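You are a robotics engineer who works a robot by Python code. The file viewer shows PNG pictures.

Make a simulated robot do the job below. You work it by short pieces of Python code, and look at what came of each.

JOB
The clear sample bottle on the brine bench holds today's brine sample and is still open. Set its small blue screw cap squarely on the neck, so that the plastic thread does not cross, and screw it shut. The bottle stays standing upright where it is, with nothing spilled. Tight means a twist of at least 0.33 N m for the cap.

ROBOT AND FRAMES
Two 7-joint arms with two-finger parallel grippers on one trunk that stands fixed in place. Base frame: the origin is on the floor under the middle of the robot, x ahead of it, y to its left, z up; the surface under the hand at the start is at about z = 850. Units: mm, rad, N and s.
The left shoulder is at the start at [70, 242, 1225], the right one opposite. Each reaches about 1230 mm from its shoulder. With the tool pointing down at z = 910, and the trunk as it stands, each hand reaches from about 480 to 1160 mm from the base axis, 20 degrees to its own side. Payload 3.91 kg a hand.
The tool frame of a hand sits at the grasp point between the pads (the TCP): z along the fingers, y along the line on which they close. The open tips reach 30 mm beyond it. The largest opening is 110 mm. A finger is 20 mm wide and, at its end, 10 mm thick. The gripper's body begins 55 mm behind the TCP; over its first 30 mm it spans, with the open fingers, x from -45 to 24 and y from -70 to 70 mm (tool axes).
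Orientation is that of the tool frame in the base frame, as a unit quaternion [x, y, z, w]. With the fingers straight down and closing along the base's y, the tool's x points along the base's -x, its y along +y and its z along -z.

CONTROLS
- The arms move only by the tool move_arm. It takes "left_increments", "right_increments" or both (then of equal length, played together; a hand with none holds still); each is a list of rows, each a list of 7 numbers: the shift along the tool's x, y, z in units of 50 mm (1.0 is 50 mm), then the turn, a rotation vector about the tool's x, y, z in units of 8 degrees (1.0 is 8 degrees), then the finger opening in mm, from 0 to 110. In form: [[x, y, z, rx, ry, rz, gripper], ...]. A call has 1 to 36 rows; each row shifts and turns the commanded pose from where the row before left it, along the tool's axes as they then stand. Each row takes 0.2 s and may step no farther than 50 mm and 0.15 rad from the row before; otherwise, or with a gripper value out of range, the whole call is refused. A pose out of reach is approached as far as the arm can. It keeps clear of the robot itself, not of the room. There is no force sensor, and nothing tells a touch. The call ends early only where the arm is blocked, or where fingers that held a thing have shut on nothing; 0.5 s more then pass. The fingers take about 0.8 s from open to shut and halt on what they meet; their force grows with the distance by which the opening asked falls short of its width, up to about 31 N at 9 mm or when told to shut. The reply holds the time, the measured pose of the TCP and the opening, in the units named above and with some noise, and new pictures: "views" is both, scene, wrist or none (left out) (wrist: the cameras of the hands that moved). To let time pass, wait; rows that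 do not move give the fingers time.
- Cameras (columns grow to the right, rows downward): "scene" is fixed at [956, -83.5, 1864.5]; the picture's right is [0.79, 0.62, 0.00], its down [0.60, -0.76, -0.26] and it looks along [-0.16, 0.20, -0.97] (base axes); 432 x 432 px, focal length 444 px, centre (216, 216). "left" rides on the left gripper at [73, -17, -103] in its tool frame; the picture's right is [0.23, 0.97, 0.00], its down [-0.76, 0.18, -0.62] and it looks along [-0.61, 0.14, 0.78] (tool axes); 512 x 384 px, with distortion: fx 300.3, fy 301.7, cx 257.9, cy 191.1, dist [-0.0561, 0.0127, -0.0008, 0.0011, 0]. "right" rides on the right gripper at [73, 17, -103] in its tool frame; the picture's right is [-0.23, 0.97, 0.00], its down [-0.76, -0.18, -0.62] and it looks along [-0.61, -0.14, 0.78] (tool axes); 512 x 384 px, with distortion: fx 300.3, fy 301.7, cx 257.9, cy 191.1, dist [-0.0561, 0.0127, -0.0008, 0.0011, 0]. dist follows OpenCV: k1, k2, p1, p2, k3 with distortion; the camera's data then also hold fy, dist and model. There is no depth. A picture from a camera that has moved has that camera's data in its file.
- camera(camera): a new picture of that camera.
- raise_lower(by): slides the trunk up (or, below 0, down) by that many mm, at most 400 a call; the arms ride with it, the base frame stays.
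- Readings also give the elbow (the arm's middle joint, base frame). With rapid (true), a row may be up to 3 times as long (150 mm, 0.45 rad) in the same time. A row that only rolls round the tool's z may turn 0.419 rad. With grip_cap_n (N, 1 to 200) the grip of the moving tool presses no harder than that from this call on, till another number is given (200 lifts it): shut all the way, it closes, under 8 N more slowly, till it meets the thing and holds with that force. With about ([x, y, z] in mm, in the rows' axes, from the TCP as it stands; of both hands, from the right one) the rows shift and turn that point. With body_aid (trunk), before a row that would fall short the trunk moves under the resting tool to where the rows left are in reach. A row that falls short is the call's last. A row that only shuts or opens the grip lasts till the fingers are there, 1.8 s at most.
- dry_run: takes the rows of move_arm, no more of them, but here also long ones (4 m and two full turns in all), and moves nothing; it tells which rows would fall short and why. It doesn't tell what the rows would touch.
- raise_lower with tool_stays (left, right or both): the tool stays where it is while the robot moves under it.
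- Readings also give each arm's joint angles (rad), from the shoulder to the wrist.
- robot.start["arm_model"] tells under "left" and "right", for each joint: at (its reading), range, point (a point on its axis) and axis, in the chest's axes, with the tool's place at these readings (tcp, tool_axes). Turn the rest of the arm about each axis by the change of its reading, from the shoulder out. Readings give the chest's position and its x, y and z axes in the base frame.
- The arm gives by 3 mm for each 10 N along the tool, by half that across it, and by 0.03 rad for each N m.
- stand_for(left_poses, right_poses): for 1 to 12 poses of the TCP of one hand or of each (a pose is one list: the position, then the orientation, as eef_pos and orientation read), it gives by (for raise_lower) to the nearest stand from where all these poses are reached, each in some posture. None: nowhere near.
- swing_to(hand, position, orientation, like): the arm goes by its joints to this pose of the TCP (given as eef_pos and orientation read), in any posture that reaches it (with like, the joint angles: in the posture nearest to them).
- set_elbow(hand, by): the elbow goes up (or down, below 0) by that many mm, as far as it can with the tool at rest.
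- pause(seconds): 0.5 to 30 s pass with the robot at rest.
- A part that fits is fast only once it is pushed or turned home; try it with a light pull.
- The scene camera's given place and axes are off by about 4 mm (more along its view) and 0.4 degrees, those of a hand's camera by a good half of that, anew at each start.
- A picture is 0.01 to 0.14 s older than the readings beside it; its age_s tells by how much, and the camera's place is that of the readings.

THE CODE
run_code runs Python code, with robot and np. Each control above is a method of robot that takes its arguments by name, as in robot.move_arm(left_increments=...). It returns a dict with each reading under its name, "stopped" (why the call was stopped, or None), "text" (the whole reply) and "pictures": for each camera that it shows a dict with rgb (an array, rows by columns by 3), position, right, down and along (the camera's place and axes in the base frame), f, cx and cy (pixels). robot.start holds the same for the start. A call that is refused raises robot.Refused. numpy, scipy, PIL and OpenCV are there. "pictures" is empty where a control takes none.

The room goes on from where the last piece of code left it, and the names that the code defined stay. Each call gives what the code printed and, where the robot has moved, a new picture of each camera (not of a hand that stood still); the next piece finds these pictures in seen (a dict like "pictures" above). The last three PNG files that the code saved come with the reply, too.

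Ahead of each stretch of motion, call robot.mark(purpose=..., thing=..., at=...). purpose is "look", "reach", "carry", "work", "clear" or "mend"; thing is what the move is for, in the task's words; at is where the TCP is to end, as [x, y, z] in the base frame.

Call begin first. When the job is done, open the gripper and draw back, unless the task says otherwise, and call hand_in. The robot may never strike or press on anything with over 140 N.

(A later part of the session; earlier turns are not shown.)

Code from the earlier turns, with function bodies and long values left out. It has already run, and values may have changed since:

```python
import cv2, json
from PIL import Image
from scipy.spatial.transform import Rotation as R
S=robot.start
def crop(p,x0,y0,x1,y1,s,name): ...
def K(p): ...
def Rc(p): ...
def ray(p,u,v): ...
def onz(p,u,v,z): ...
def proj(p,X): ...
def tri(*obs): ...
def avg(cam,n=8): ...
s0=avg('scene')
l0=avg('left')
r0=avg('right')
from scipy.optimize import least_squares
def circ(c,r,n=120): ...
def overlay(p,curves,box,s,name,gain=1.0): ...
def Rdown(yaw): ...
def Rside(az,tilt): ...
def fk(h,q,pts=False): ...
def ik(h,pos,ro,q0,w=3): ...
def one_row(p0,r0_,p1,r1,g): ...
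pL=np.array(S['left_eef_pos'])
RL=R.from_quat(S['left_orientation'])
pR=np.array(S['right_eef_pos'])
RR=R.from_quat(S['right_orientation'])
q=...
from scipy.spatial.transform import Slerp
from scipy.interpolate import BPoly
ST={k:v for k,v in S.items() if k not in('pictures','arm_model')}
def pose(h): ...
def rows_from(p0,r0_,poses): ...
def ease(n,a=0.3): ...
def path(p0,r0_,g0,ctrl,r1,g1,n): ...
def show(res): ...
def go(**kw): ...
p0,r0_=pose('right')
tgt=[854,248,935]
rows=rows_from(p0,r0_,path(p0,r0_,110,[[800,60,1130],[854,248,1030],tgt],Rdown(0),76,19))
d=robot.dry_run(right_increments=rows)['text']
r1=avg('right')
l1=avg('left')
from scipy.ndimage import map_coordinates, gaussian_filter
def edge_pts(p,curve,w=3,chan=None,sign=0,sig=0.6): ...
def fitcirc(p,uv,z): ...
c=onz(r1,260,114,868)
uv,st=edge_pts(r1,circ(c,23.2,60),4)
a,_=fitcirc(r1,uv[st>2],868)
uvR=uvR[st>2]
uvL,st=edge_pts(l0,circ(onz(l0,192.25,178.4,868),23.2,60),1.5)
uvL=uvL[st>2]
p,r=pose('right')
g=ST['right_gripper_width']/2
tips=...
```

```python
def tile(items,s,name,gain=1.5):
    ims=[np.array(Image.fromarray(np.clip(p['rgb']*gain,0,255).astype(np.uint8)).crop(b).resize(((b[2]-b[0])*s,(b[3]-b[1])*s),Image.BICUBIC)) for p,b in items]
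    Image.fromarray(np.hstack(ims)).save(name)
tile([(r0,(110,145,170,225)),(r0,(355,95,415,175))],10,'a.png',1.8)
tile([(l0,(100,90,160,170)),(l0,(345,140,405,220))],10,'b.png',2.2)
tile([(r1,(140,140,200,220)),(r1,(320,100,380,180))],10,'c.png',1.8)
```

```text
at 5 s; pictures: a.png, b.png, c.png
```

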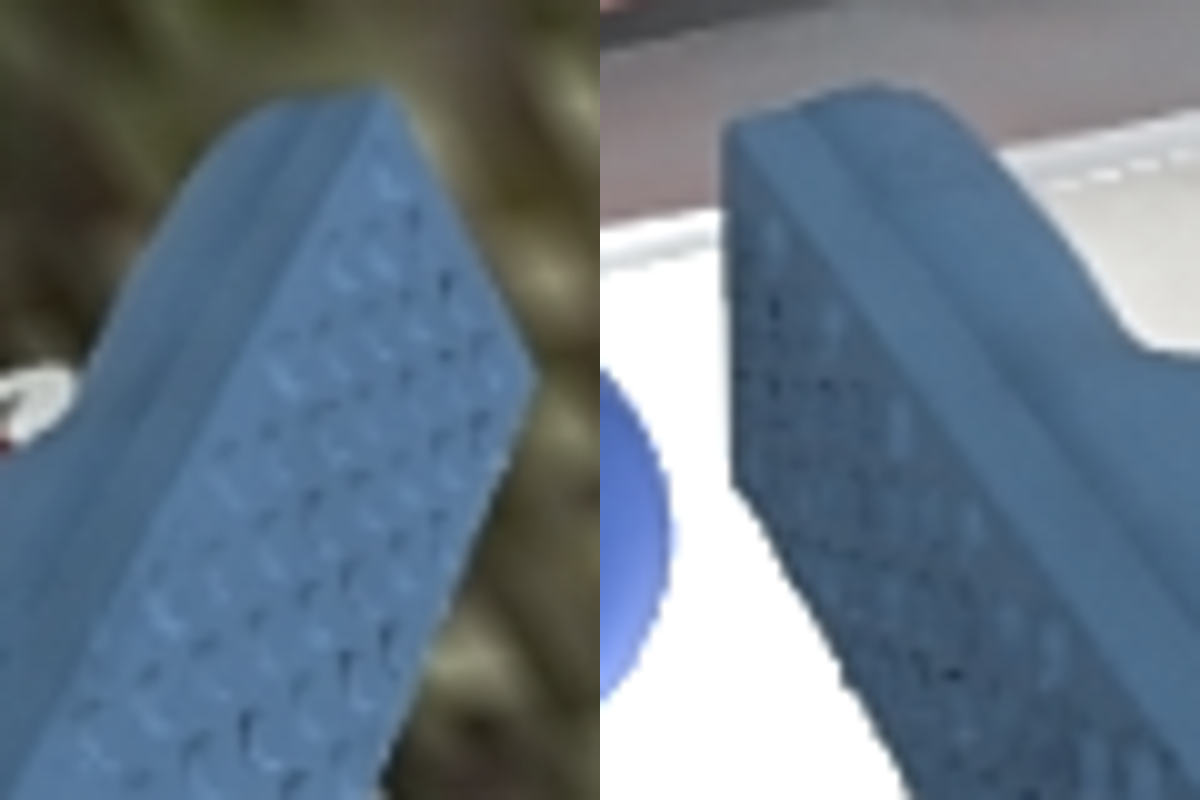

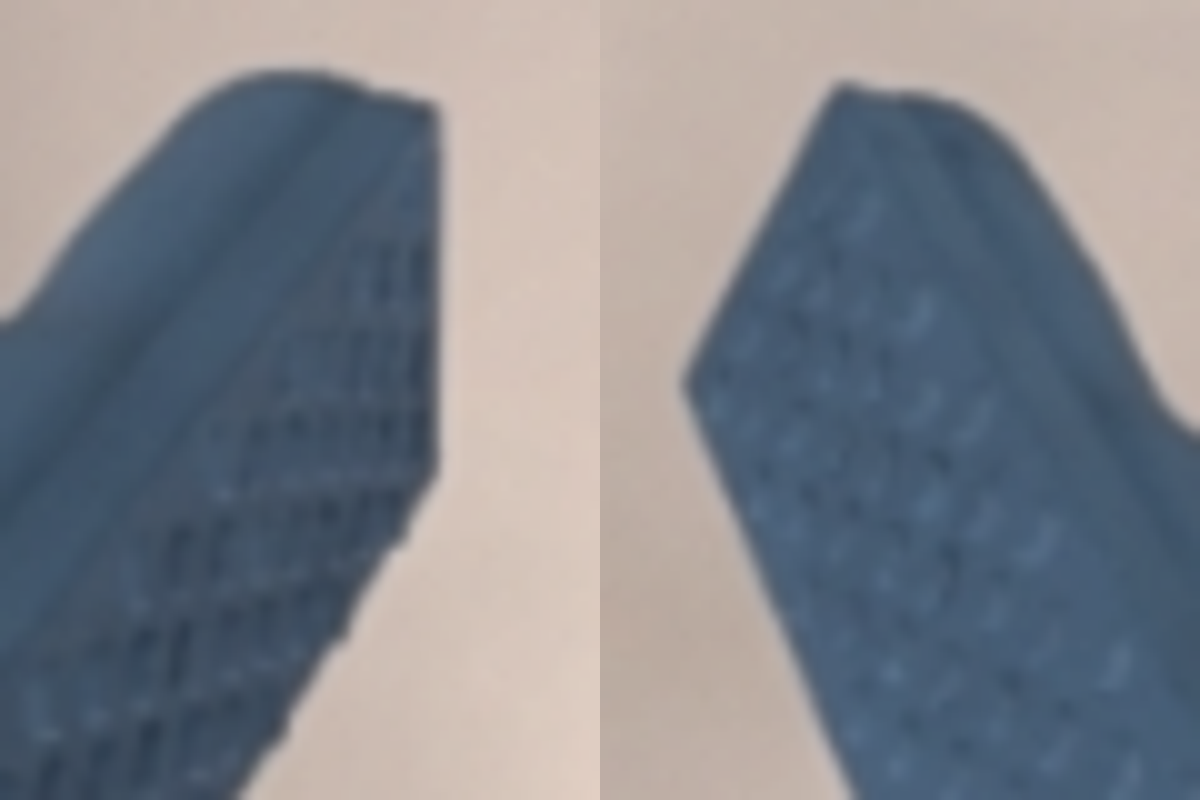

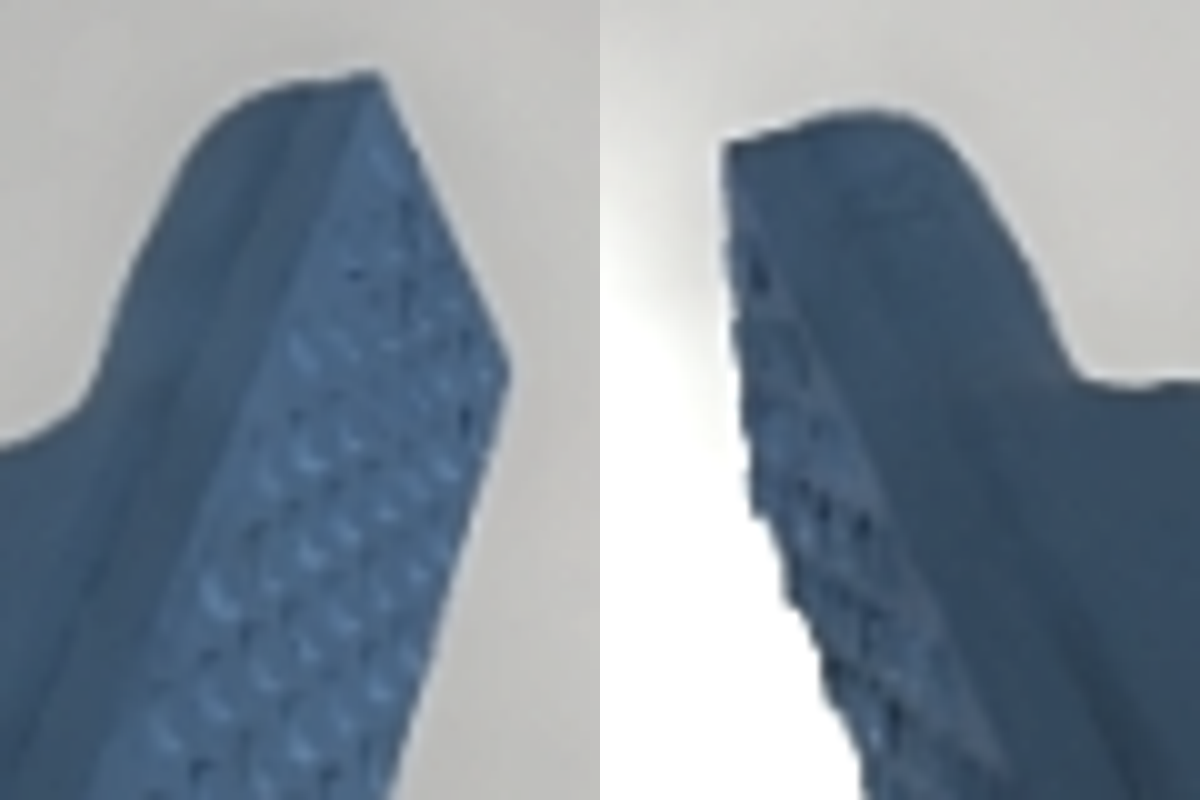

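```python
def mount(p,pos,ro): return ro.inv().apply(p['position']-pos), ro.inv()*R.from_matrix(Rc(p))
mR0=mount(r0,pR,RR);mR1=mount(r1,*pose('right'));mL0=mount(l0,pL,RL);mL1=mount(l1,*pose('left'))
for m in(mR0,mR1,mL0,mL1):print(m[0],np.round(m[1].as_matrix().T,4).tolist())
Fy=np.diag([1,-1,1.]);Fx=np.diag([-1,1,1.])
tM=np.mean([mR0[0],mR1[0],Fy@mL0[0],Fy@mL1[0]],0)
rM=R.concatenate([mR0[1],mR1[1]]+[R.from_matrix(Fy@m[1].as_matrix()@Fx) for m in(mL0,mL1)]).mean()
MT={'right':(tM,rM),'left':(Fy@tM,R.from_matrix(Fy@rM.as_matrix()@Fx))}
def toolof(p,h):
    ro=R.from_matrix(Rc(p))*MT[h][1].inv(); return p['position']-ro.apply(MT[h][0]),ro
def corr(p,h,e):
    q=dict(p)
    if h=='scene':
        M=R.from_rotvec(e[3:]).as_matrix()@Rc(p); q['position']=p['position']+e[:3]
    else:
        pos,ro=toolof(p,h); M=(ro*R.from_rotvec(e[3:])*MT[h][1]).as_matrix(); q['position']=pos+ro.apply(MT[h][0]+e[:3])
    q['right'],q['down'],q['along']=M.T; return q
FO=[(r0,'right',110,[(148.3,153.3),(163.9,182.3),(367.2,107.2),(368.3,143.6)]),
    (l0,'left',110,[(144.0,100.4),(144.0,137.3),(368.8,147.8),(353.0,178.3)]),
    (r1,'right',76.9,[(177.9,146.9),(191.4,177.2),(332.2,114.4),(335.5,151.5)])]
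def screw(p,u,v):
    g=p['rgb'].mean(2)
    for _ in range(3):
        y,x=np.mgrid[0:384,0:512]; m=((x-u)/17)**2+((y-v)/13)**2<1
        ring=m&(((x-u)/17)**2+((y-v)/13)**2>.8)
        k=(m&(g<0.6*np.median(g[ring]))).astype(np.uint8)
        hull=cv2.convexHull(np.argwhere(k)[:,::-1].astype(np.int32));M=cv2.moments(hull);u,v=M['m10']/M['m00'],M['m01']/M['m00']
    return u+.5,v+.5
SC=[(r0,'right',[screw(r0,*a) for a in[(55,299),(129,290),(347,259),(449.5,243.5)]]),(l0,'left',[screw(l0,*a) for a in[(50,235),(159,252),(391,285),(470,296)]])]
print(np.array(SC[0][2]),np.array(SC[1][2]))
def rays(p,uv):
    k,d=K(p); n=cv2.undistortPoints(np.array(uv,float)[:,None,:],k,d)[:,0]; return np.c_[n,np.ones(len(n))]@Rc(p).T
def onzs(p,uv,z):
    r=rays(p,uv); return p['position']+r*((z-p['position'][2])/r[:,2])[:,None]
def base_res(x):
    E={'right':x[:6],'left':x[6:12],'scene':x[12:18]}; w,tz,og=x[18:21]; c=x[21:24];cr=x[24]; sx,sz,y1,y2=x[25:29]; ft=x[29:32]
    o=[x[:3]/1.8,x[3:6]/.003,x[6:9]/1.8,x[9:12]/.003,x[12:15]/[3,3,6],x[15:18]/.005,[(w-9.5)/1,(tz-29.5)/1,og/1]]
    for p,h,g,uv in FO:
        pos,ro=toolof(p,h); X=pos+ro.apply([[a*w,b*(g/2+og),tz] for b in(-1,1) for a in(1,-1)])
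        o.append((proj(corr(p,h,E[h]),X)-uv).ravel()/.5)
    for p,h,uv in SC:
        pos,ro=toolof(p,h); X=pos+ro.apply([[sx,y,sz] for y in(-y2,-y1,y1,y2)])
        o.append((proj(corr(p,h,E[h]),X)-uv).ravel()/.7)
    o.append((np.linalg.norm(onzs(corr(r1,'right',E['right']),uvR,c[2])[:,:2]-c[:2],axis=1)-cr)/2)
    o.append((np.linalg.norm(onzs(corr(l0,'left',E['left']),uvL,c[2])[:,:2]-c[:2],axis=1)-cr)/5)
    o.append((proj(corr(s0,'scene',E['scene']),[c,ft])-[[268.5,191.6],[565/3,1053/3]]).ravel()/.4)
    o.append((proj(corr(r0,'right',E['right']),[ft])-[280+458/7,110+590/7]).ravel()/.6)
    return np.concatenate(o)
x0=np.r_[np.zeros(18),9.5,30,0,855,248,868,23.7,24,-60,25,50,934,-142,971]
sol=least_squares(base_res,x0,x_scale='jac');X=sol.x;sd=np.sqrt(np.diag(np.linalg.inv(sol.jac.T@sol.jac)))
for n,a,b in[('R',0,6),('L',6,12),('S',12,18),('finger',18,21),('cap',21,25),('screw',25,29),('funnel',29,32)]:print(n,X[a:b],sd[a:b])
print(sol.cost,sol.fun[21:61])
E={'right':X[:6],'left':X[6:12],'scene':X[12:18]}
overlay(corr(r1,'right',E['right']),[circ(X[21:24],X[24]),circ(X[21:24]-[0,0,20],X[24]),circ(X[21:24]-[0,0,24],X[24])],(210,52,310,162),9,'a.png',1.3)
```

```text
[  73.404   17.596 -101.789] [[-0.2268, 0.9739, -0.0009], [-0.7618, -0.178, -0.6229], [-0.6068, -0.1406, 0.7823]]
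[  72.607   17.3   -103.255] [[-0.2281, 0.9736, 0.0018], [-0.762, -0.1774, -0.6228], [-0.6061, -0.1434, 0.7824]]
[  74.545  -17.151 -102.503] [[0.2247, 0.9744, 0.0001], [-0.7607, 0.1755, -0.6249], [-0.6089, 0.1403, 0.7807]]
[  72.852  -17.555 -104.109] [[0.2263, 0.9741, 0.0017], [-0.76, 0.1777, -0.6252], [-0.6093, 0.1402, 0.7805]]
[[ 55.366 299.724]
 [129.108 290.422]
 [347.063 259.847]
 [449.724 244.02 ]] [[ 50.216 235.139]
 [159.025 252.494]
 [391.274 285.881]
 [469.544 296.105]]
R [ 2.761  0.66  -0.629 -0.     0.001 -0.003] [0.559 0.34  0.959 0.002 0.002 0.002]
L [-1.109  1.043  0.942  0.001  0.     0.002] [0.511 0.293 0.945 0.001 0.002 0.002]
S [-0.754  0.694  1.373  0.002  0.002  0.001] [2.622 2.538 4.58  0.003 0.003 0.005]
finger [ 9.849 29.44   0.489] [0.102 0.849 0.327]
cap [851.436 249.014 872.327  23.638] [1.518 0.464 3.154 0.463]
screw [ 23.349 -63.939  25.009  45.587] [0.541 0.908 0.311 0.544]
funnel [ 931.565 -139.603  970.516] [2.325 1.074 3.24 ]
13.420697912170166 [ 0.165  0.088 -0.045  1.43   0.838  0.403 -0.842  0.025  0.032 -0.826
  0.029  0.591  0.437 -0.033 -0.061  0.534  0.16   0.075  0.544  0.749
 -0.01   0.385 -0.73  -3.287 -0.374 -0.576 -0.109 -0.385  0.18   0.393
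  0.081  0.476  0.113  0.121 -0.014  0.101 -0.186 -0.108 -0.069 -0.214]
at 5 s; pictures: a.png
```

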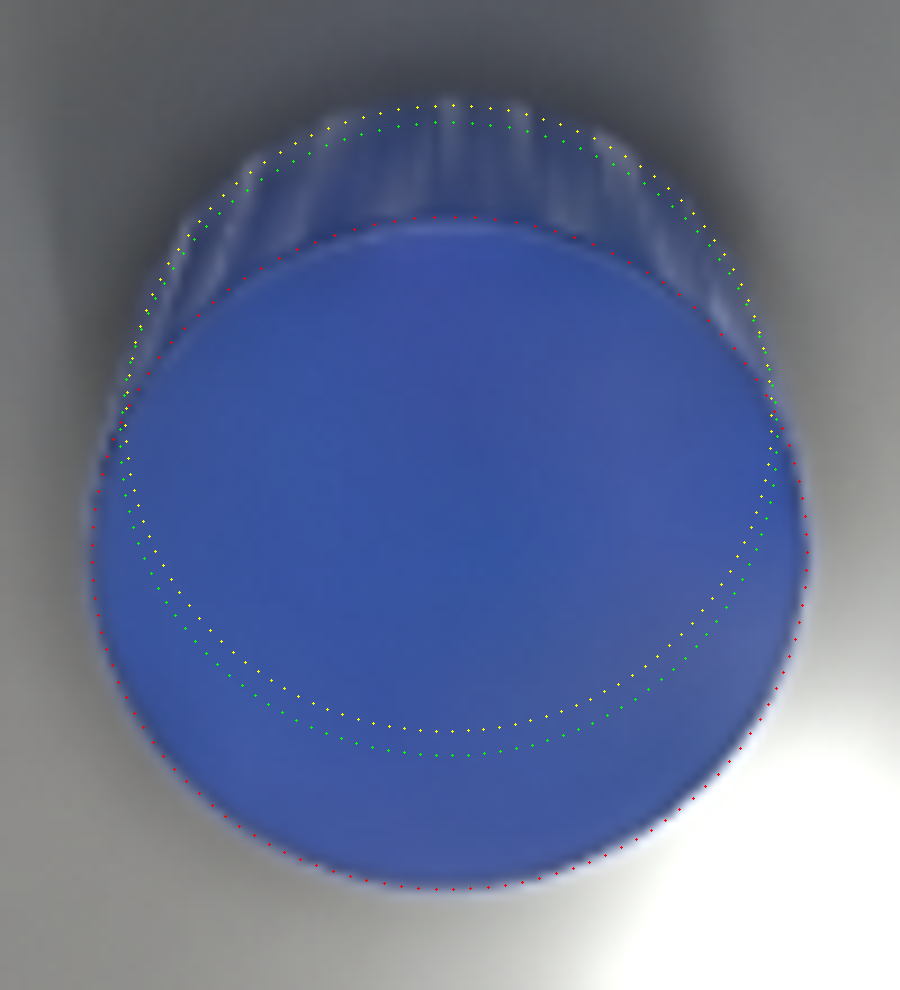

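```python
for p,h in((r0,'right'),(r1,'right'),(l0,'left'),(l1,'left')):
    a,b=toolof(p,h);print(h,a,(b*Rdown(0).inv()).as_rotvec()*1000)
p0,r0_=toolof(r1,'right')
tgt=[851.2,249,885]
rows=rows_from(p0,r0_,path(p0,r0_,76,[tgt],Rdown(0),64,5))
robot.mark(purpose='reach',thing='small blue screw cap',at=tgt)
go(right_increments=rows)
r2=avg('right');l2=avg('left')
a,b=toolof(r2,'right');print(a,(b*Rdown(0).inv()).as_rotvec()*1000)
overlay(corr(r2,'right',E['right']),[circ(X[21:24],X[24]),circ(X[21:24]-[0,0,23.5],24.2)],(170,85,360,240),6,'a.png',1.3)
crop(l2,140,130,250,220,9,'b.png')
```

```text
right [ 694.923 -223.536 1224.676] [-1.07   3.131 -0.343]
right [852.922 247.013 936.03 ] [-1.598  3.89  -1.671]
left [ 621.957  305.257 1160.686] [0.426 2.836 0.172]
left [ 622.6    306.021 1161.61 ] [-1.093  2.142  1.816]
time_s: 6.3
left_eef_pos: [622.0, 306.4, 1160.2]
left_orientation: [-0.001, 1.0, 0.0, -0.002]
left_gripper_width: 110.0
left_joint angles: [1.223, 1.007, -0.86, 2.159, -1.506, 2.014, -2.044]
left_elbow: [372.3, 686.0, 1144.2]
right_eef_pos: [852.1, 249.8, 885.9]
right_orientation: [0.001, 1.0, 0.003, 0.001]
right_gripper_width: 65.1
right_joint angles: [1.408, -0.023, -1.6, 1.115, -1.712, 1.464, -1.995]
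right_elbow: [602.7, -195.4, 1138.6]
right joints allow a turn about the tool's z of: [5.061, -0.873]
trunk travel left (down, up): [-670.0, 270.0]
chest position: [12.3, 5.5, 1225.6]
chest axes: [[0.9999, -0.0001, -0.0104], [0.0, 1.0, -0.0043], [0.0104, 0.0043, 0.9999]]
stopped: None
[850.756 249.158 885.446] [ 2.895 -0.132 -0.539]
at 6 s; pictures: scene, right, a.png, b.png
```

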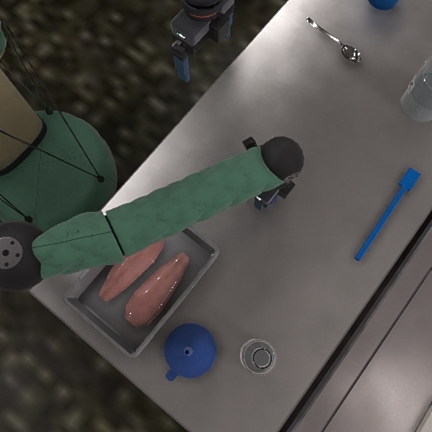

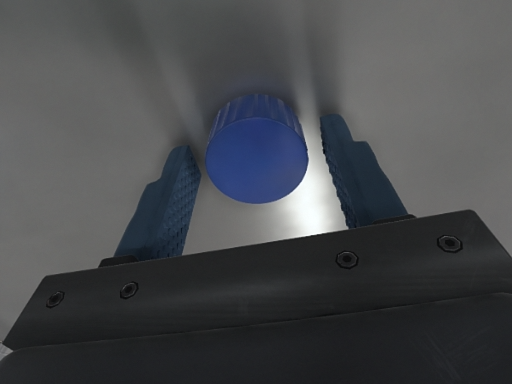

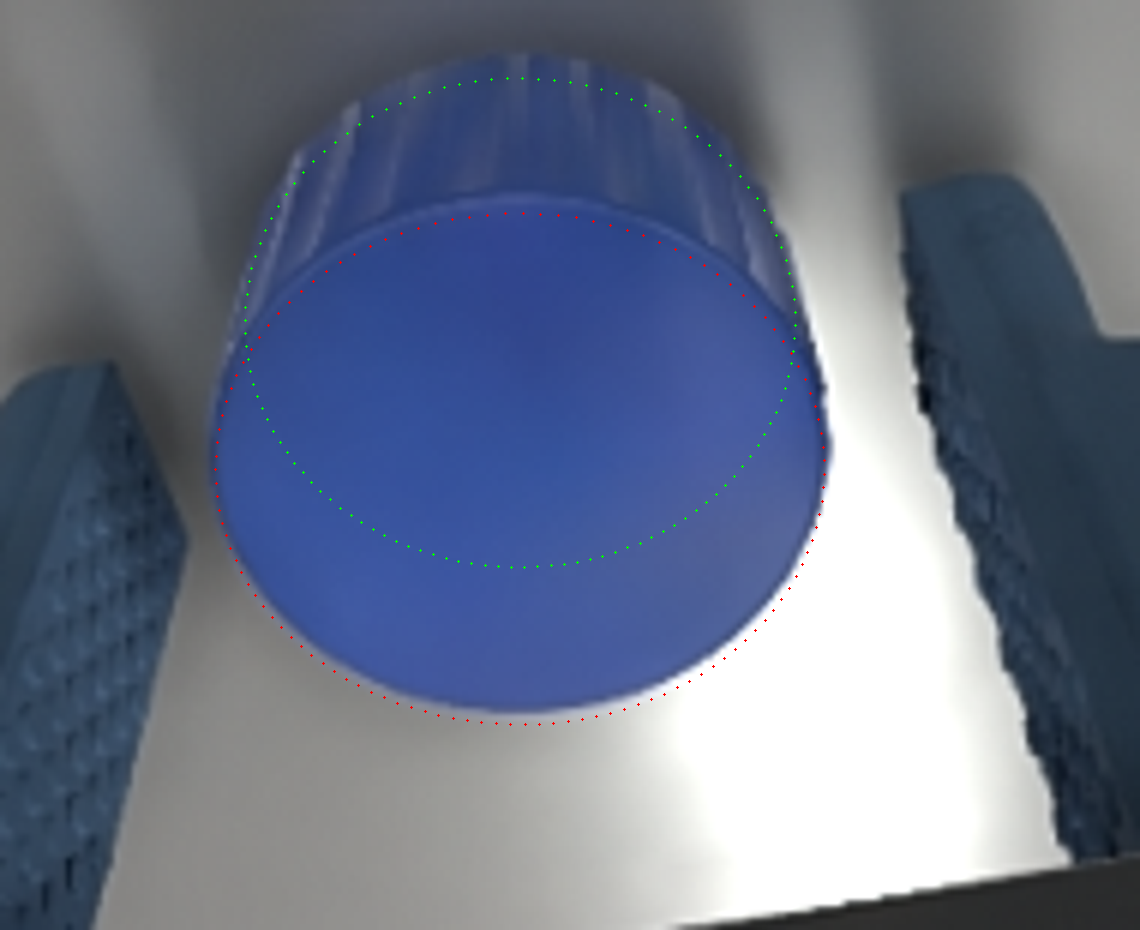

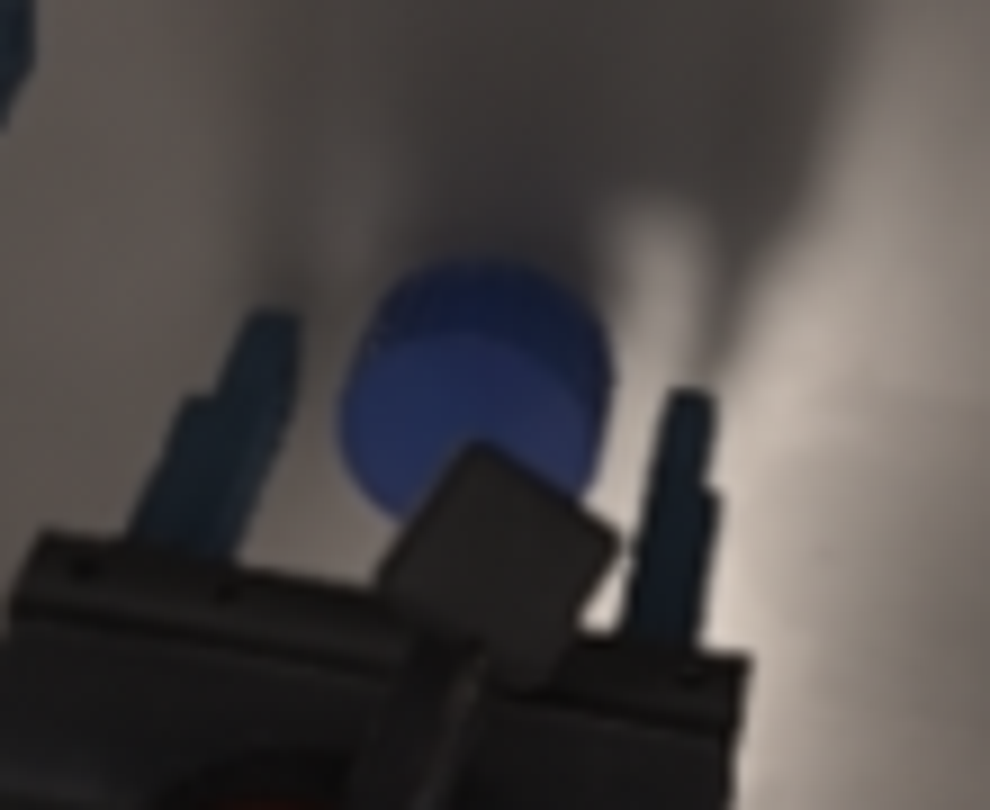

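```python
def intool(p,h):
    # camera in a frame with the tool pointing straight down at the origin
    q=dict(p); ro=Rdown(0); e=E[h]; M=(ro*R.from_rotvec(e[3:])*MT[h][1]).as_matrix(); q['position']=ro.apply(MT[h][0]+e[:3]); q['right'],q['down'],q['along']=M.T; return q
t2=intool(r2,'right');t1=intool(r1,'right')
uv2,st=edge_pts(t2,circ([-1,0,-13],24,60),3);uv2=uv2[st>2]
for z in(-10,-11,-12,-13,-14,-15,-16):
    print(z,fitcirc(t2,uv2,z),fitcirc(t1,uvR,z-50.3))
for q in([1.456, -0.012, -1.571, 1.141, -1.682, 1.517, -1.984],ST['right_joint angles']): print(fk('right',q)[0],(fk('right',q)[1]*Rdown(0).inv()).as_rotvec()*1000)
```

```text
-10 (array([-2.704,  0.636, 23.165]), np.float64(0.3106856004804942)) (array([-2.747,  2.357, 23.191]), np.float64(0.24109445227304904))
-11 (array([-2.058,  0.482, 23.369]), np.float64(0.3134651000540232)) (array([-2.299,  2.261, 23.332]), np.float64(0.24256677105472368))
-12 (array([-1.411,  0.329, 23.573]), np.float64(0.3162450741702042)) (array([-1.852,  2.166, 23.474]), np.float64(0.2440390312575477))
-13 (array([-0.764,  0.175, 23.777]), np.float64(0.3190255180136989)) (array([-1.404,  2.07 , 23.615]), np.float64(0.24551123362039906))
-14 (array([-0.117,  0.021, 23.981]), np.float64(0.3218064245997941)) (array([-0.956,  1.974, 23.757]), np.float64(0.2469833766161692))
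-15 (array([ 0.529, -0.133, 24.184]), np.float64(0.3245877939812429)) (array([-0.508,  1.878, 23.898]), np.float64(0.24845546184580608))
-16 (array([ 1.176, -0.286, 24.388]), np.float64(0.327369621760431)) (array([-0.061,  1.782, 24.04 ]), np.float64(0.24992748860019678))
[852.55  243.673 938.115] [ 3.969  1.859 -1.849]
[851.003 246.834 886.813] [ 9.319 -0.007  0.68 ]
at 6 s; pictures: none, as the robot has not moved
```

```python
robot.mark(purpose='reach',thing='small blue screw cap',at=[850,249,885])
go(right_increments=[[1.3/50,0,0,0,0,0,56],[0,0,0,0,0,0,0]],grip_cap_n=24)
r3=avg('right')
a,b=toolof(r3,'right');print(a,(b*Rdown(0).inv()).as_rotvec()*1000)
t3=intool(r3,'right')
uv3,st=edge_pts(t3,circ([0,0,-12.5],23.7,60),3);uv3=uv3[st>2]
for z in(-11,-12,-13,-14):print(z,fitcirc(t3,uv3,z))
a,_=fitcirc(t3,uv3,-12)
overlay(t3,[circ([a[0],a[1],-12],a[2]),circ([a[0],a[1],-36],24.3)],(170,85,360,240),6,'a.png',1.3)
```

```text
time_s: 7.5
left_eef_pos: [622.0, 306.6, 1160.1]
left_orientation: [-0.001, 1.0, 0.0, -0.002]
left_gripper_width: 110.0
left_joint angles: [1.223, 1.007, -0.86, 2.157, -1.506, 2.014, -2.044]
left_elbow: [372.3, 686.0, 1144.2]
right_eef_pos: [850.0, 249.3, 887.1]
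right_orientation: [0.001, 1.0, 0.003, 0.001]
right_gripper_width: 46.3
right_joint angles: [1.41, -0.023, -1.6, 1.117, -1.712, 1.464, -1.991]
right_elbow: [602.7, -195.4, 1138.6]
right joints allow a turn about the tool's z of: [5.061, -0.873]
trunk travel left (down, up): [-670.0, 270.0]
chest position: [12.2, 5.6, 1225.5]
chest axes: [[0.9999, 0.0, -0.0103], [0.0, 1.0, -0.0044], [0.0103, 0.0044, 0.9999]]
stopped: None
[850.656 250.364 886.773] [ 2.973  0.839 -0.561]
-11 (array([-0.562, -0.171, 23.223]), np.float64(0.4179413333177572))
-12 (array([ 0.098, -0.33 , 23.425]), np.float64(0.4216666106110038))
-13 (array([ 0.758, -0.489, 23.628]), np.float64(0.42539234280970023))
-14 (array([ 1.418, -0.648, 23.83 ]), np.float64(0.42911849912750244))
at 8 s; pictures: scene, right, a.png
```

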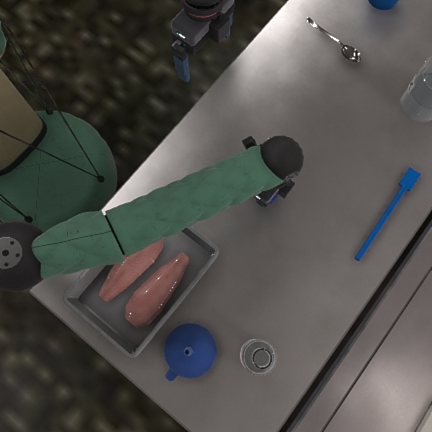

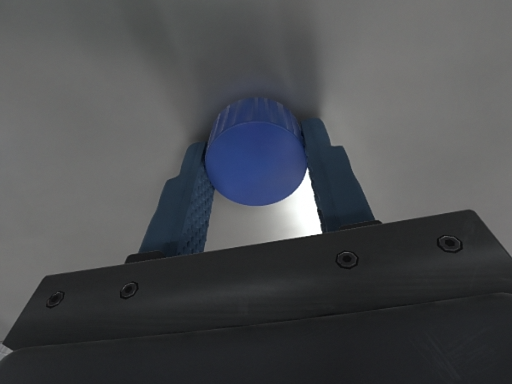

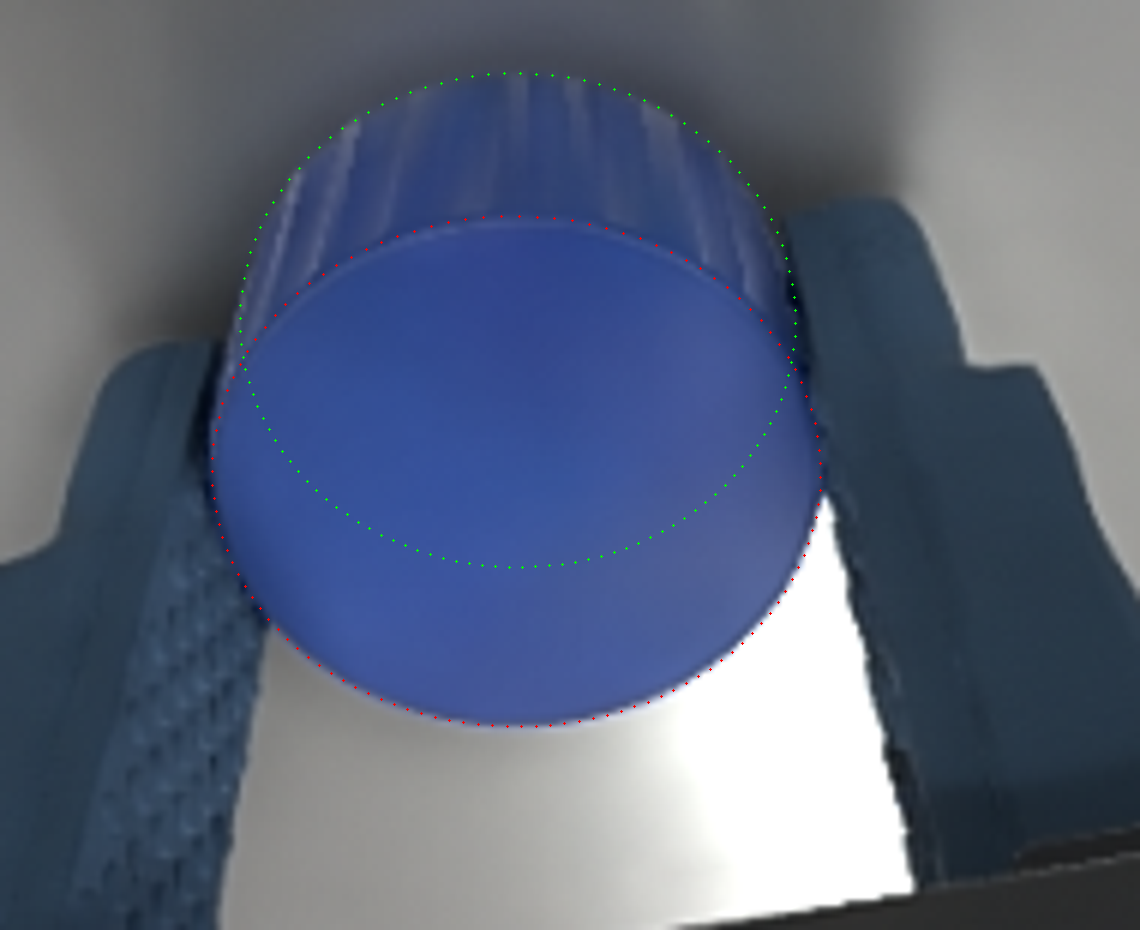

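```python
def sim(h,q,poses):
    out=[]
    for p,r,g in poses:
        q,e=ik(h,p,r,q,w=8);out.append((q,e,fk(h,q,True)))
    return out
# test the elbow model on the move already made
o=sim('right',np.array(S['right_joint angles']),path(pR,RR,110,[[800,60,1130],[854,248,1030],[854,248,935]],Rdown(0),76,19));print(o[-1][0])
az=np.radians(-62);dirL=np.array([np.cos(az),np.sin(az),0]);B=np.array([1051,-64,0.])
pr,rr=pose('right');pl,rl=pose('left')
RCAP=R.from_rotvec([0.003,0,0])*Rdown(0)
PR=path(pr,rr,0,[[850,249,1060],[940,100,1090],[1051,-64,1085]],RCAP,0,15)
preL=B-110*dirL+[0,0,985]
PL=path(pl,rl,110,[[760,290,1140],preL-120*dirL+[0,0,60],preL],Rside(az,np.radians(4)),110,24)
PL=[(pl,rl,110)]*4+PL; PR=PR+[PR[-1]]*(len(PL)-len(PR))
oR=sim('right',np.array(ST['right_joint angles']),PR);oL=sim('left',np.array(ST['left_joint angles']),PL)
def balls(h,f,g):
    p,r,J=f;b=[(J[3]+(J[5]-J[3])*s,48) for s in np.linspace(0,1,12)]
    b+=[(p+r.apply([0,0,z]),45) for z in(-150,-110)]+[(p+r.apply([-10,y,-75]),38) for y in(-45,0,45)]+[(p+r.apply(MT[h][0]+[8,0,-10]),35)]
    b+=[(p+r.apply([0,s*(g/2+6),z]),13) for s in(1,-1) for z in(-30,0,22)];return b
for i,(a,b) in enumerate(zip(oR,oL)):
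    d=min(np.linalg.norm(x-y)-u-v for x,u in balls('right',a[2],47) for y,v in balls('left',b[2],110))
    if i%2==1:print(i,round(d),b[0],round(b[1],1),b[2][2][3])
rowsR=rows_from(pr,rr,PR);rowsL=rows_from(pl,rl,PL)
for rw in(rowsR,rowsL):print(np.linalg.norm(np.array(rw)[:,:3],axis=1).max(),np.linalg.norm(np.array(rw)[:,3:6],axis=1).max()*np.radians(8))
print(robot.dry_run(right_increments=rowsR,left_increments=rowsL)['text'])
```

```text
[ 1.37  -0.029 -1.435  1.125 -1.822  1.605 -2.006]
1 141 [ 1.218  1.019 -0.86   2.157 -1.507  2.006 -2.054] 0.0 [ 378.417  688.763 1138.397]
3 118 [ 1.218  1.019 -0.86   2.157 -1.507  2.006 -2.054] 0.0 [ 378.415  688.766 1138.405]
5 123 [ 1.213  1.011 -0.858  2.132 -1.495  1.995 -2.039] 0.0 [ 381.248  686.378 1135.922]
7 154 [ 1.199  0.985 -0.851  2.06  -1.463  1.96  -1.99 ] 0.0 [ 390.371  678.363 1127.871]
9 201 [ 1.175  0.939 -0.838  1.949 -1.413  1.893 -1.905] 0.0 [ 406.116  663.042 1112.836]
11 238 [ 1.137  0.872 -0.818  1.812 -1.354  1.787 -1.787] 0.0 [ 426.14   639.568 1089.484]
13 228 [ 1.091  0.8   -0.79   1.69  -1.305  1.655 -1.665] 0.0 [ 443.604  612.694 1061.833]
15 195 [ 1.04   0.727 -0.759  1.589 -1.271  1.504 -1.546] 0.0 [ 456.866  583.594 1031.317]
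17 162 [ 0.985  0.652 -0.727  1.509 -1.253  1.332 -1.429] 0.0 [465.997 551.686 998.541]
19 132 [ 0.93   0.573 -0.697  1.447 -1.253  1.14  -1.311] 0.0 [471.411 516.039 964.591]
21 100 [ 0.88   0.491 -0.676  1.399 -1.272  0.941 -1.194] 0.0 [473.675 477.824 932.717]
23 87 [ 0.847  0.429 -0.667  1.368 -1.298  0.784 -1.102] 0.0 [473.869 447.149 910.793]
25 85 [ 0.828  0.391 -0.666  1.352 -1.32   0.684 -1.042] 0.0 [473.455 427.842 898.579]
27 85 [ 0.823  0.378 -0.667  1.347 -1.328  0.65  -1.02 ] 0.0 [473.227 421.332 894.712]
0.905638725885583 0.00039060774724188703
0.6085974963605495 0.14080552407867372
every row is in reach
at 8 s; pictures: scene
```

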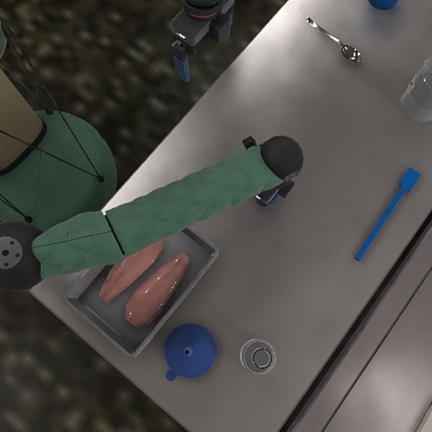

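```python
preL=B-120*dirL+[0,0,1010]
PL=path(pl,rl,110,[[760,290,1150],preL-90*dirL+[0,0,70],preL],Rside(az,np.radians(20)),110,22)
PL=[(pl,rl,110)]*2+PL; PR=PR[:len(PL)]
oR=sim('right',np.array(ST['right_joint angles']),PR);oL=sim('left',np.array(ST['left_joint angles']),PL)
dm=min(min(np.linalg.norm(x-y)-u-v for x,u in balls('right',a[2],47) for y,v in balls('left',b[2],110)) for a,b in zip(oR,oL))
print(dm,oL[-1][2][2][3:5])
rowsR=rows_from(pr,rr,PR);rowsL=rows_from(pl,rl,PL)
mx=np.linalg.norm(np.array(rowsL)[:,3:6],axis=1).max()*np.radians(8);print(mx)
d=robot.dry_run(right_increments=rowsR,left_increments=rowsL)['text'];print(d)
assert dm>50 and mx<.15 and d=='every row is in reach' and oL[-1][2][2][3][2]>935
robot.mark(purpose='carry',thing='small blue screw cap',at=[1051,-64,1085])
go(right_increments=rowsR,left_increments=rowsL)
r4=avg('right');l4=avg('left');s4=avg('scene');ST4=dict(ST)
```

```text
80.02582684756636 [array([497.084, 448.673, 943.221]), array([644.601, 382.146, 970.025])]
0.1470201267270806
every row is in reach
time_s: 13.3
left_eef_pos: [993.9, 38.1, 1012.9]
left_orientation: [0.701, -0.424, 0.492, 0.295]
left_gripper_width: 110.0
left_joint angles: [1.049, 0.525, -0.972, 1.415, -1.475, 0.672, -0.641]
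left_elbow: [499.2, 487.3, 1002.1]
right_eef_pos: [1054.1, -62.0, 1087.4]
right_orientation: [-0.001, 1.0, -0.002, 0.003]
right_gripper_width: 46.3
right_joint angles: [1.613, 0.204, -1.504, 0.812, -1.604, 1.639, -2.536]
right_elbow: [607.1, -317.4, 1250.0]
left joints allow a turn about the tool's z of: [2.269, -5.411]
right joints allow a turn about the tool's z of: [5.585, -0.349]
trunk travel left (down, up): [-670.0, 270.0]
chest position: [15.2, 1.6, 1225.4]
chest axes: [[0.9999, 0.0, -0.0126], [0.0, 1.0, -0.0012], [0.0126, 0.0012, 0.9999]]
stopped: None
at 13 s; pictures: scene, right, left
```

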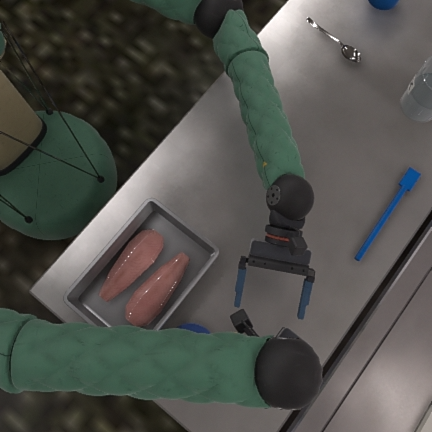

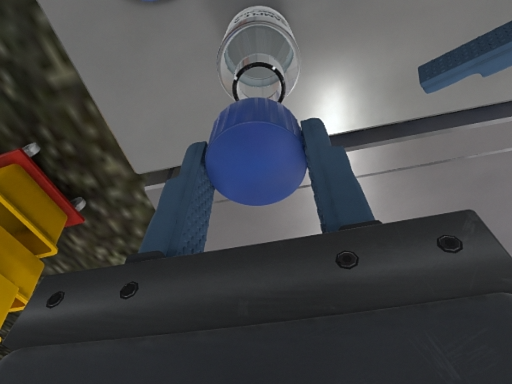

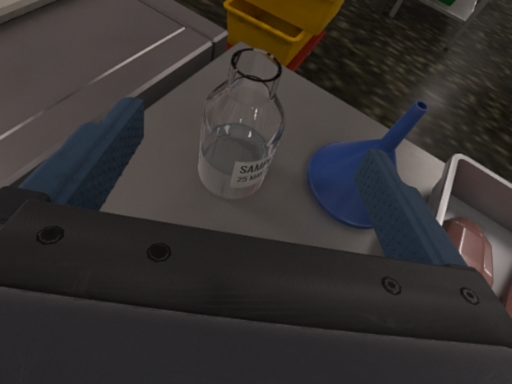

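```python
cl=corr(l4,'left',E['left']);cr_=corr(r4,'right',E['right']);cs=corr(s0,'scene',E['scene'])
N,e=tri((cl,256.5,65.5),(cr_,259.5,88),(cs,230+517/16,328+490/16));print(N,e)
def dark_pts(p,curve,w=3,sig=.5):
    uv=proj(p,curve); t=np.gradient(uv,axis=0); t/=np.linalg.norm(t,axis=1)[:,None]; n=np.c_[t[:,1],-t[:,0]]
    img=gaussian_filter(p['rgb'].astype(float),(sig,sig,0)); s=np.arange(-w,w+.01,.1);out=[]
    for a,b in zip(uv,n):
        q=a+s[:,None]*b-0.5
        pr=np.array([map_coordinates(img[...,c],[q[:,1],q[:,0]],order=1) for c in range(3)])
        g=pr.mean(0);i=g.argmin()
        if 3<i<len(s)-4 and (pr[2]-pr[0]).max()<22 and g[i]<.7*min(g[:i].max(),g[i:].max()): out.append(a+s[i]*b)
    return np.array(out)
rim=[dark_pts(p,circ(N,18,70),w) for p,w in((cl,4),(cr_,4),(cs,2.5))]
print([len(x) for x in rim])
for z in(N[2]-4,N[2],N[2]+4):print(z,[fitcirc(p,u,z)[0] for p,u in zip((cl,cr_,cs),rim)])
cv=[circ(N,18)]+[circ([N[0],N[1],z],33) for z in(850,900,940)]
overlay(cl,cv,(180,35,310,210),6,'a.png',1.6)
overlay(cr_,cv,(200,0,320,130),8,'b.png',1.2)
crop(l4,400,85,445,130,16,'c.png')
```

```text
[1050.158  -61.687  982.35 ] [0.7, 1.8, 1.6]
[57, 34, 50]
978.3504122818865 [array([1052.232,  -68.451,   17.677]), array([1052.675,  -61.172,   17.441]), array([1051.662,  -62.962,   17.124])]
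982.3504122818865 [array([1049.951,  -63.279,   17.164]), array([1051.24 ,  -60.844,   17.113]), array([1051.227,  -63.052,   17.047])]
986.3504122818865 [array([1047.671,  -58.108,   16.65 ]), array([1049.804,  -60.516,   16.784]), array([1050.793,  -63.141,   16.97 ])]
at 13 s; pictures: a.png, b.png, c.png
```

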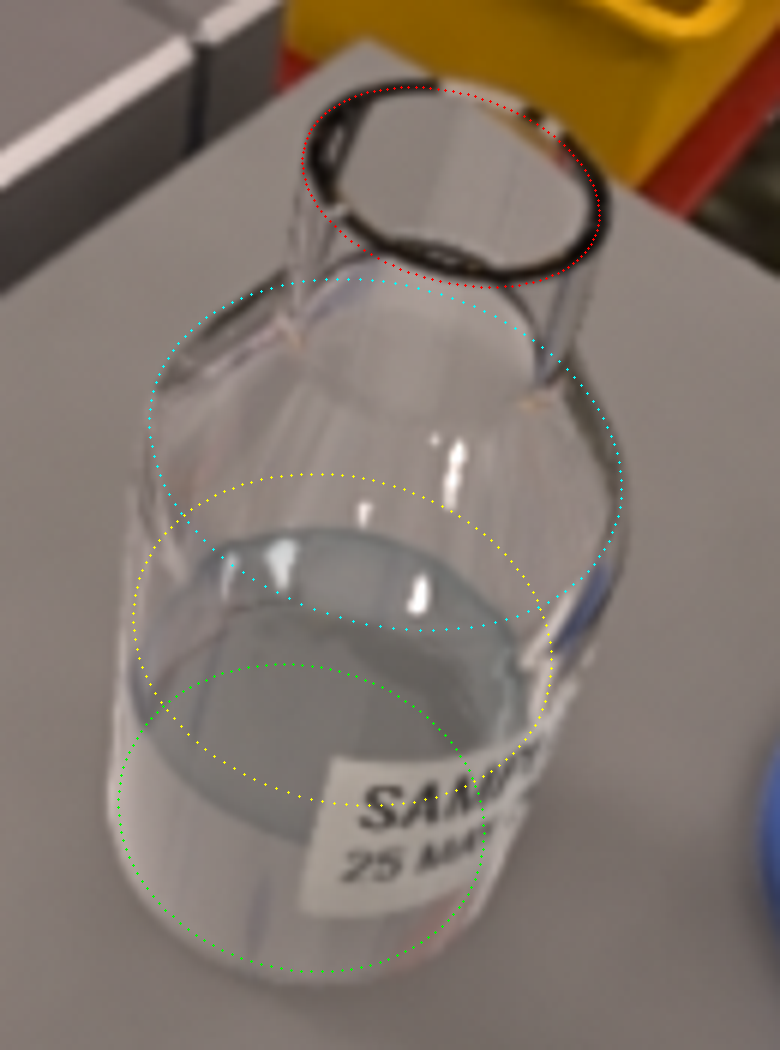

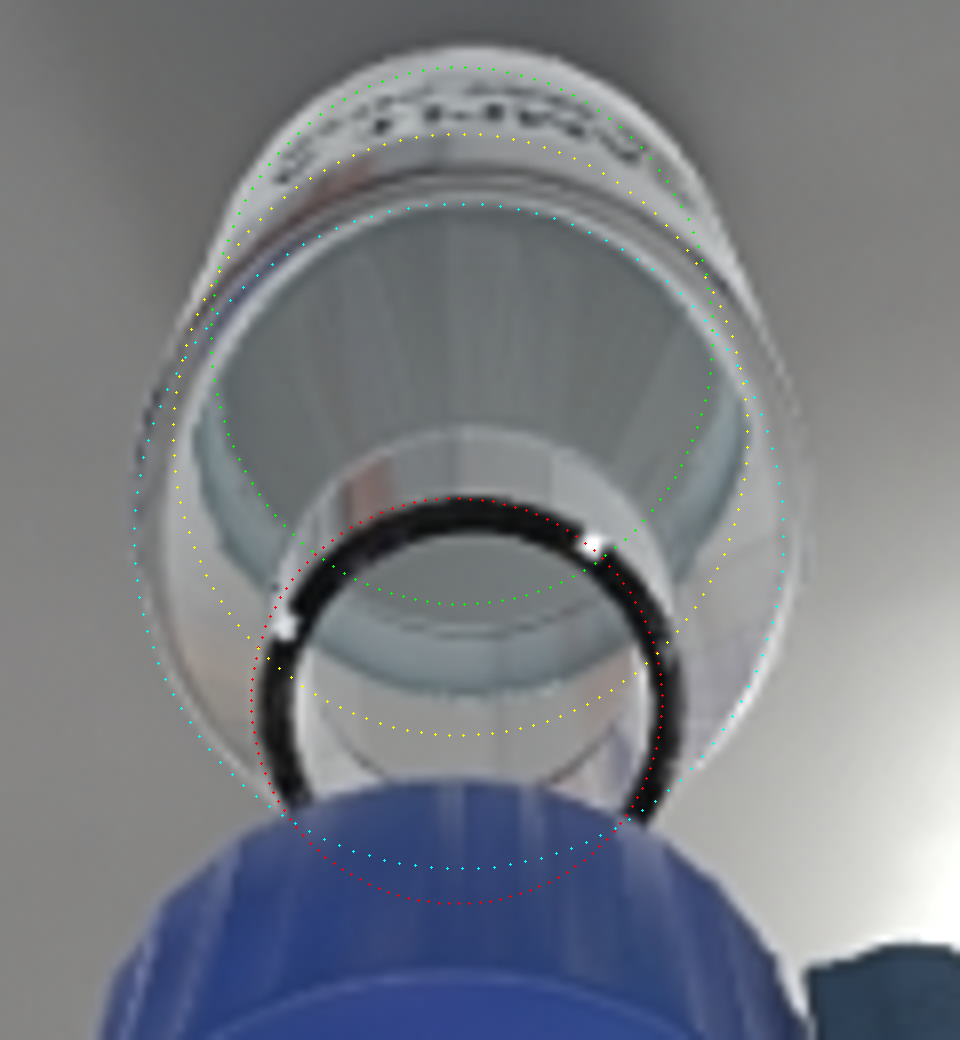

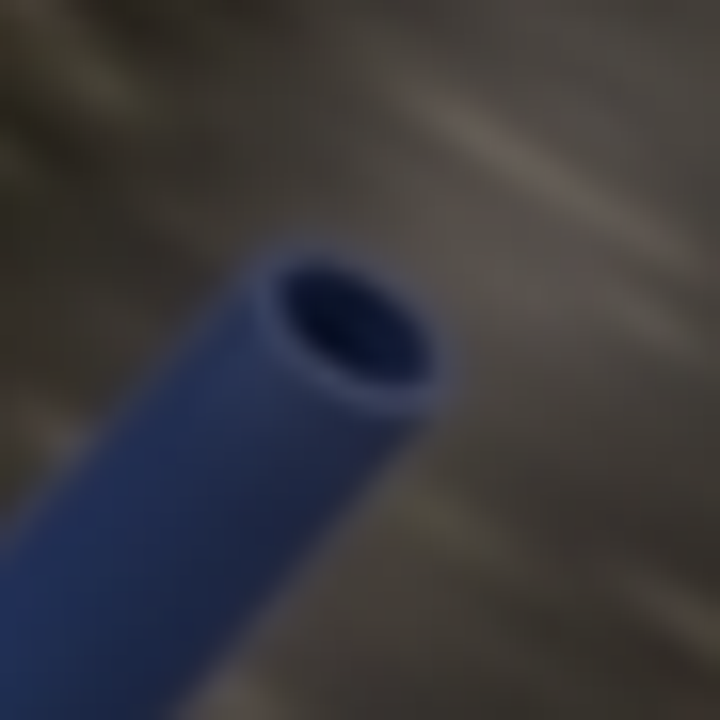

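```python
def est(h,pic):
    a,b=toolof(pic,h);c,d=pose(h);return (a+c)/2,R.concatenate([b,d]).mean()
print('table edge',onz(s0,289,0,850),'box',[onz(s0,229,37,z) for z in(1216,1240)],[onz(s0,217,33,z) for z in(1240,1270)])
B=np.array([1049.6,-61.3,0])
pl,rl=est('left',l4)
GL=B+[0,0,912];RGL=Rside(az,np.radians(10))
PL=path(pl,rl,110,[GL-55*dirL+[0,0,20],GL],RGL,92,9)
oL=sim('left',np.array(ST['left_joint angles']),PL);print(oL[-1][2][2][3:6])
rowsL=rows_from(pl,rl,PL)
d=robot.dry_run(left_increments=rowsL)['text'];print(d)
assert d=='every row is in reach' and oL[-1][2][2][3][2]>922
robot.mark(purpose='reach',thing='clear sample bottle',at=[float(x) for x in GL])
go(left_increments=rowsL)
r5=avg('right');l5=avg('left')
p,r=est('left',l5);print(p,(r*RGL.inv()).as_rotvec()*1000)
cl=corr(l5,'left',E['left']);cr_=corr(r5,'right',E['right'])
cv=[circ(B+[0,0,984],17),circ(B+[0,0,962],18.5)]+[circ(B+[0,0,z],34.5) for z in(850,900,935)]
overlay(cl,cv,(80,0,430,300),3,'a.png',1.6)
overlay(cr_,cv,(160,0,400,130),5,'b.png',1.2)
```

```text
table edge [573.288 726.17  850.   ] box [array([ 674.818,  311.237, 1216.   ]), array([ 685.225,  296.628, 1240.   ])] [array([ 665.198,  290.542, 1240.   ]), array([ 679.168,  272.573, 1270.   ])]
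[array([520.959, 340.077, 921.899]), array([672.495, 278.263, 910.886]), array([961.758, 103.958, 944.962])]
every row is in reach
Traceback (most recent call last):
  File "code15", line 12, in <module>
    assert d=='every row is in reach' and oL[-1][2][2][3][2]>922
           ^^^^^^^^^^^^^^^^^^^^^^^^^^^^^^^^^^^^^^^^^^^^^^^^^^^^^
AssertionError
at 13 s; pictures: scene
```

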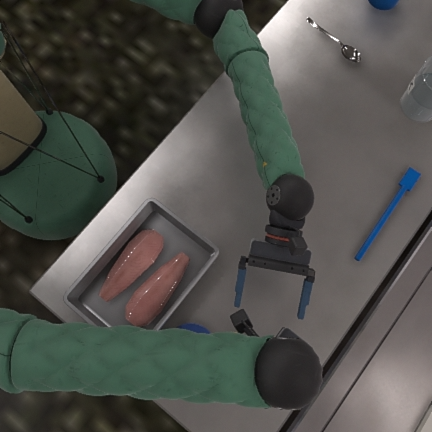

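```python
az=np.radians(-70);dirL=np.array([np.cos(az),np.sin(az),0])
RGL=Rside(az,np.radians(14));GL=B+[0,0,913]-RGL.apply([0,0,9])
PL=path(pl,rl,110,[GL-45*dirL+[-5,0,20],GL],RGL,92,9)
oL=sim('left',np.array(ST['left_joint angles']),PL);print(oL[-1][2][2][3:6])
rowsL=rows_from(pl,rl,PL)
d=robot.dry_run(left_increments=rowsL)['text'];print(d)
assert d=='every row is in reach' and oL[-1][2][2][4][2]>925
robot.mark(purpose='reach',thing='clear sample bottle',at=[float(x) for x in GL])
go(left_increments=rowsL)
r5=avg('right');l5=avg('left')
p,r=est('left',l5);print(GL,p,(r*RGL.inv()).as_rotvec()*1000,'bottle in tool',r.inv().apply(B+[0,0,913]-p))
cl=corr(l5,'left',E['left']);cr_=corr(r5,'right',E['right'])
cv=[circ(B+[0,0,984],17),circ(B+[0,0,962],18.5)]+[circ(B+[0,0,z],34.5) for z in(850,900,935)]
overlay(cl,cv,(80,0,430,300),3,'a.png',1.6)
overlay(cr_,cv,(160,0,400,130),5,'b.png',1.2)
```

```text
[array([534.837, 341.369, 943.466]), array([688.503, 285.305, 931.247]), array([983.565, 120.189, 961.112])]
every row is in reach
time_s: 16.7
left_eef_pos: [1045.4, -52.5, 916.8]
left_orientation: [0.648, -0.449, 0.504, 0.353]
left_gripper_width: 91.4
left_joint angles: [0.979, 0.248, -0.85, 1.033, -1.244, 0.766, -1.154]
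left_elbow: [528.1, 347.5, 949.4]
right_eef_pos: [1054.4, -62.7, 1085.3]
right_orientation: [0.0, 1.0, -0.002, 0.003]
right_gripper_width: 46.3
right_joint angles: [1.613, 0.206, -1.504, 0.815, -1.604, 1.639, -2.534]
right_elbow: [607.6, -317.0, 1251.6]
left joints allow a turn about the tool's z of: [1.745, -5.061]
trunk travel left (down, up): [-670.0, 270.0]
chest position: [16.5, -0.1, 1225.1]
chest axes: [[0.9999, 0.0, -0.0129], [0.0, 1.0, -0.0003], [0.0129, 0.0003, 0.9999]]
stopped: None
[1046.613  -53.094  915.177] [1045.665  -52.103  916.986] [-2.311  5.723  6.148] bottle in tool [-1.45  -0.515 10.658]
at 17 s; pictures: scene, left, a.png, b.png
```

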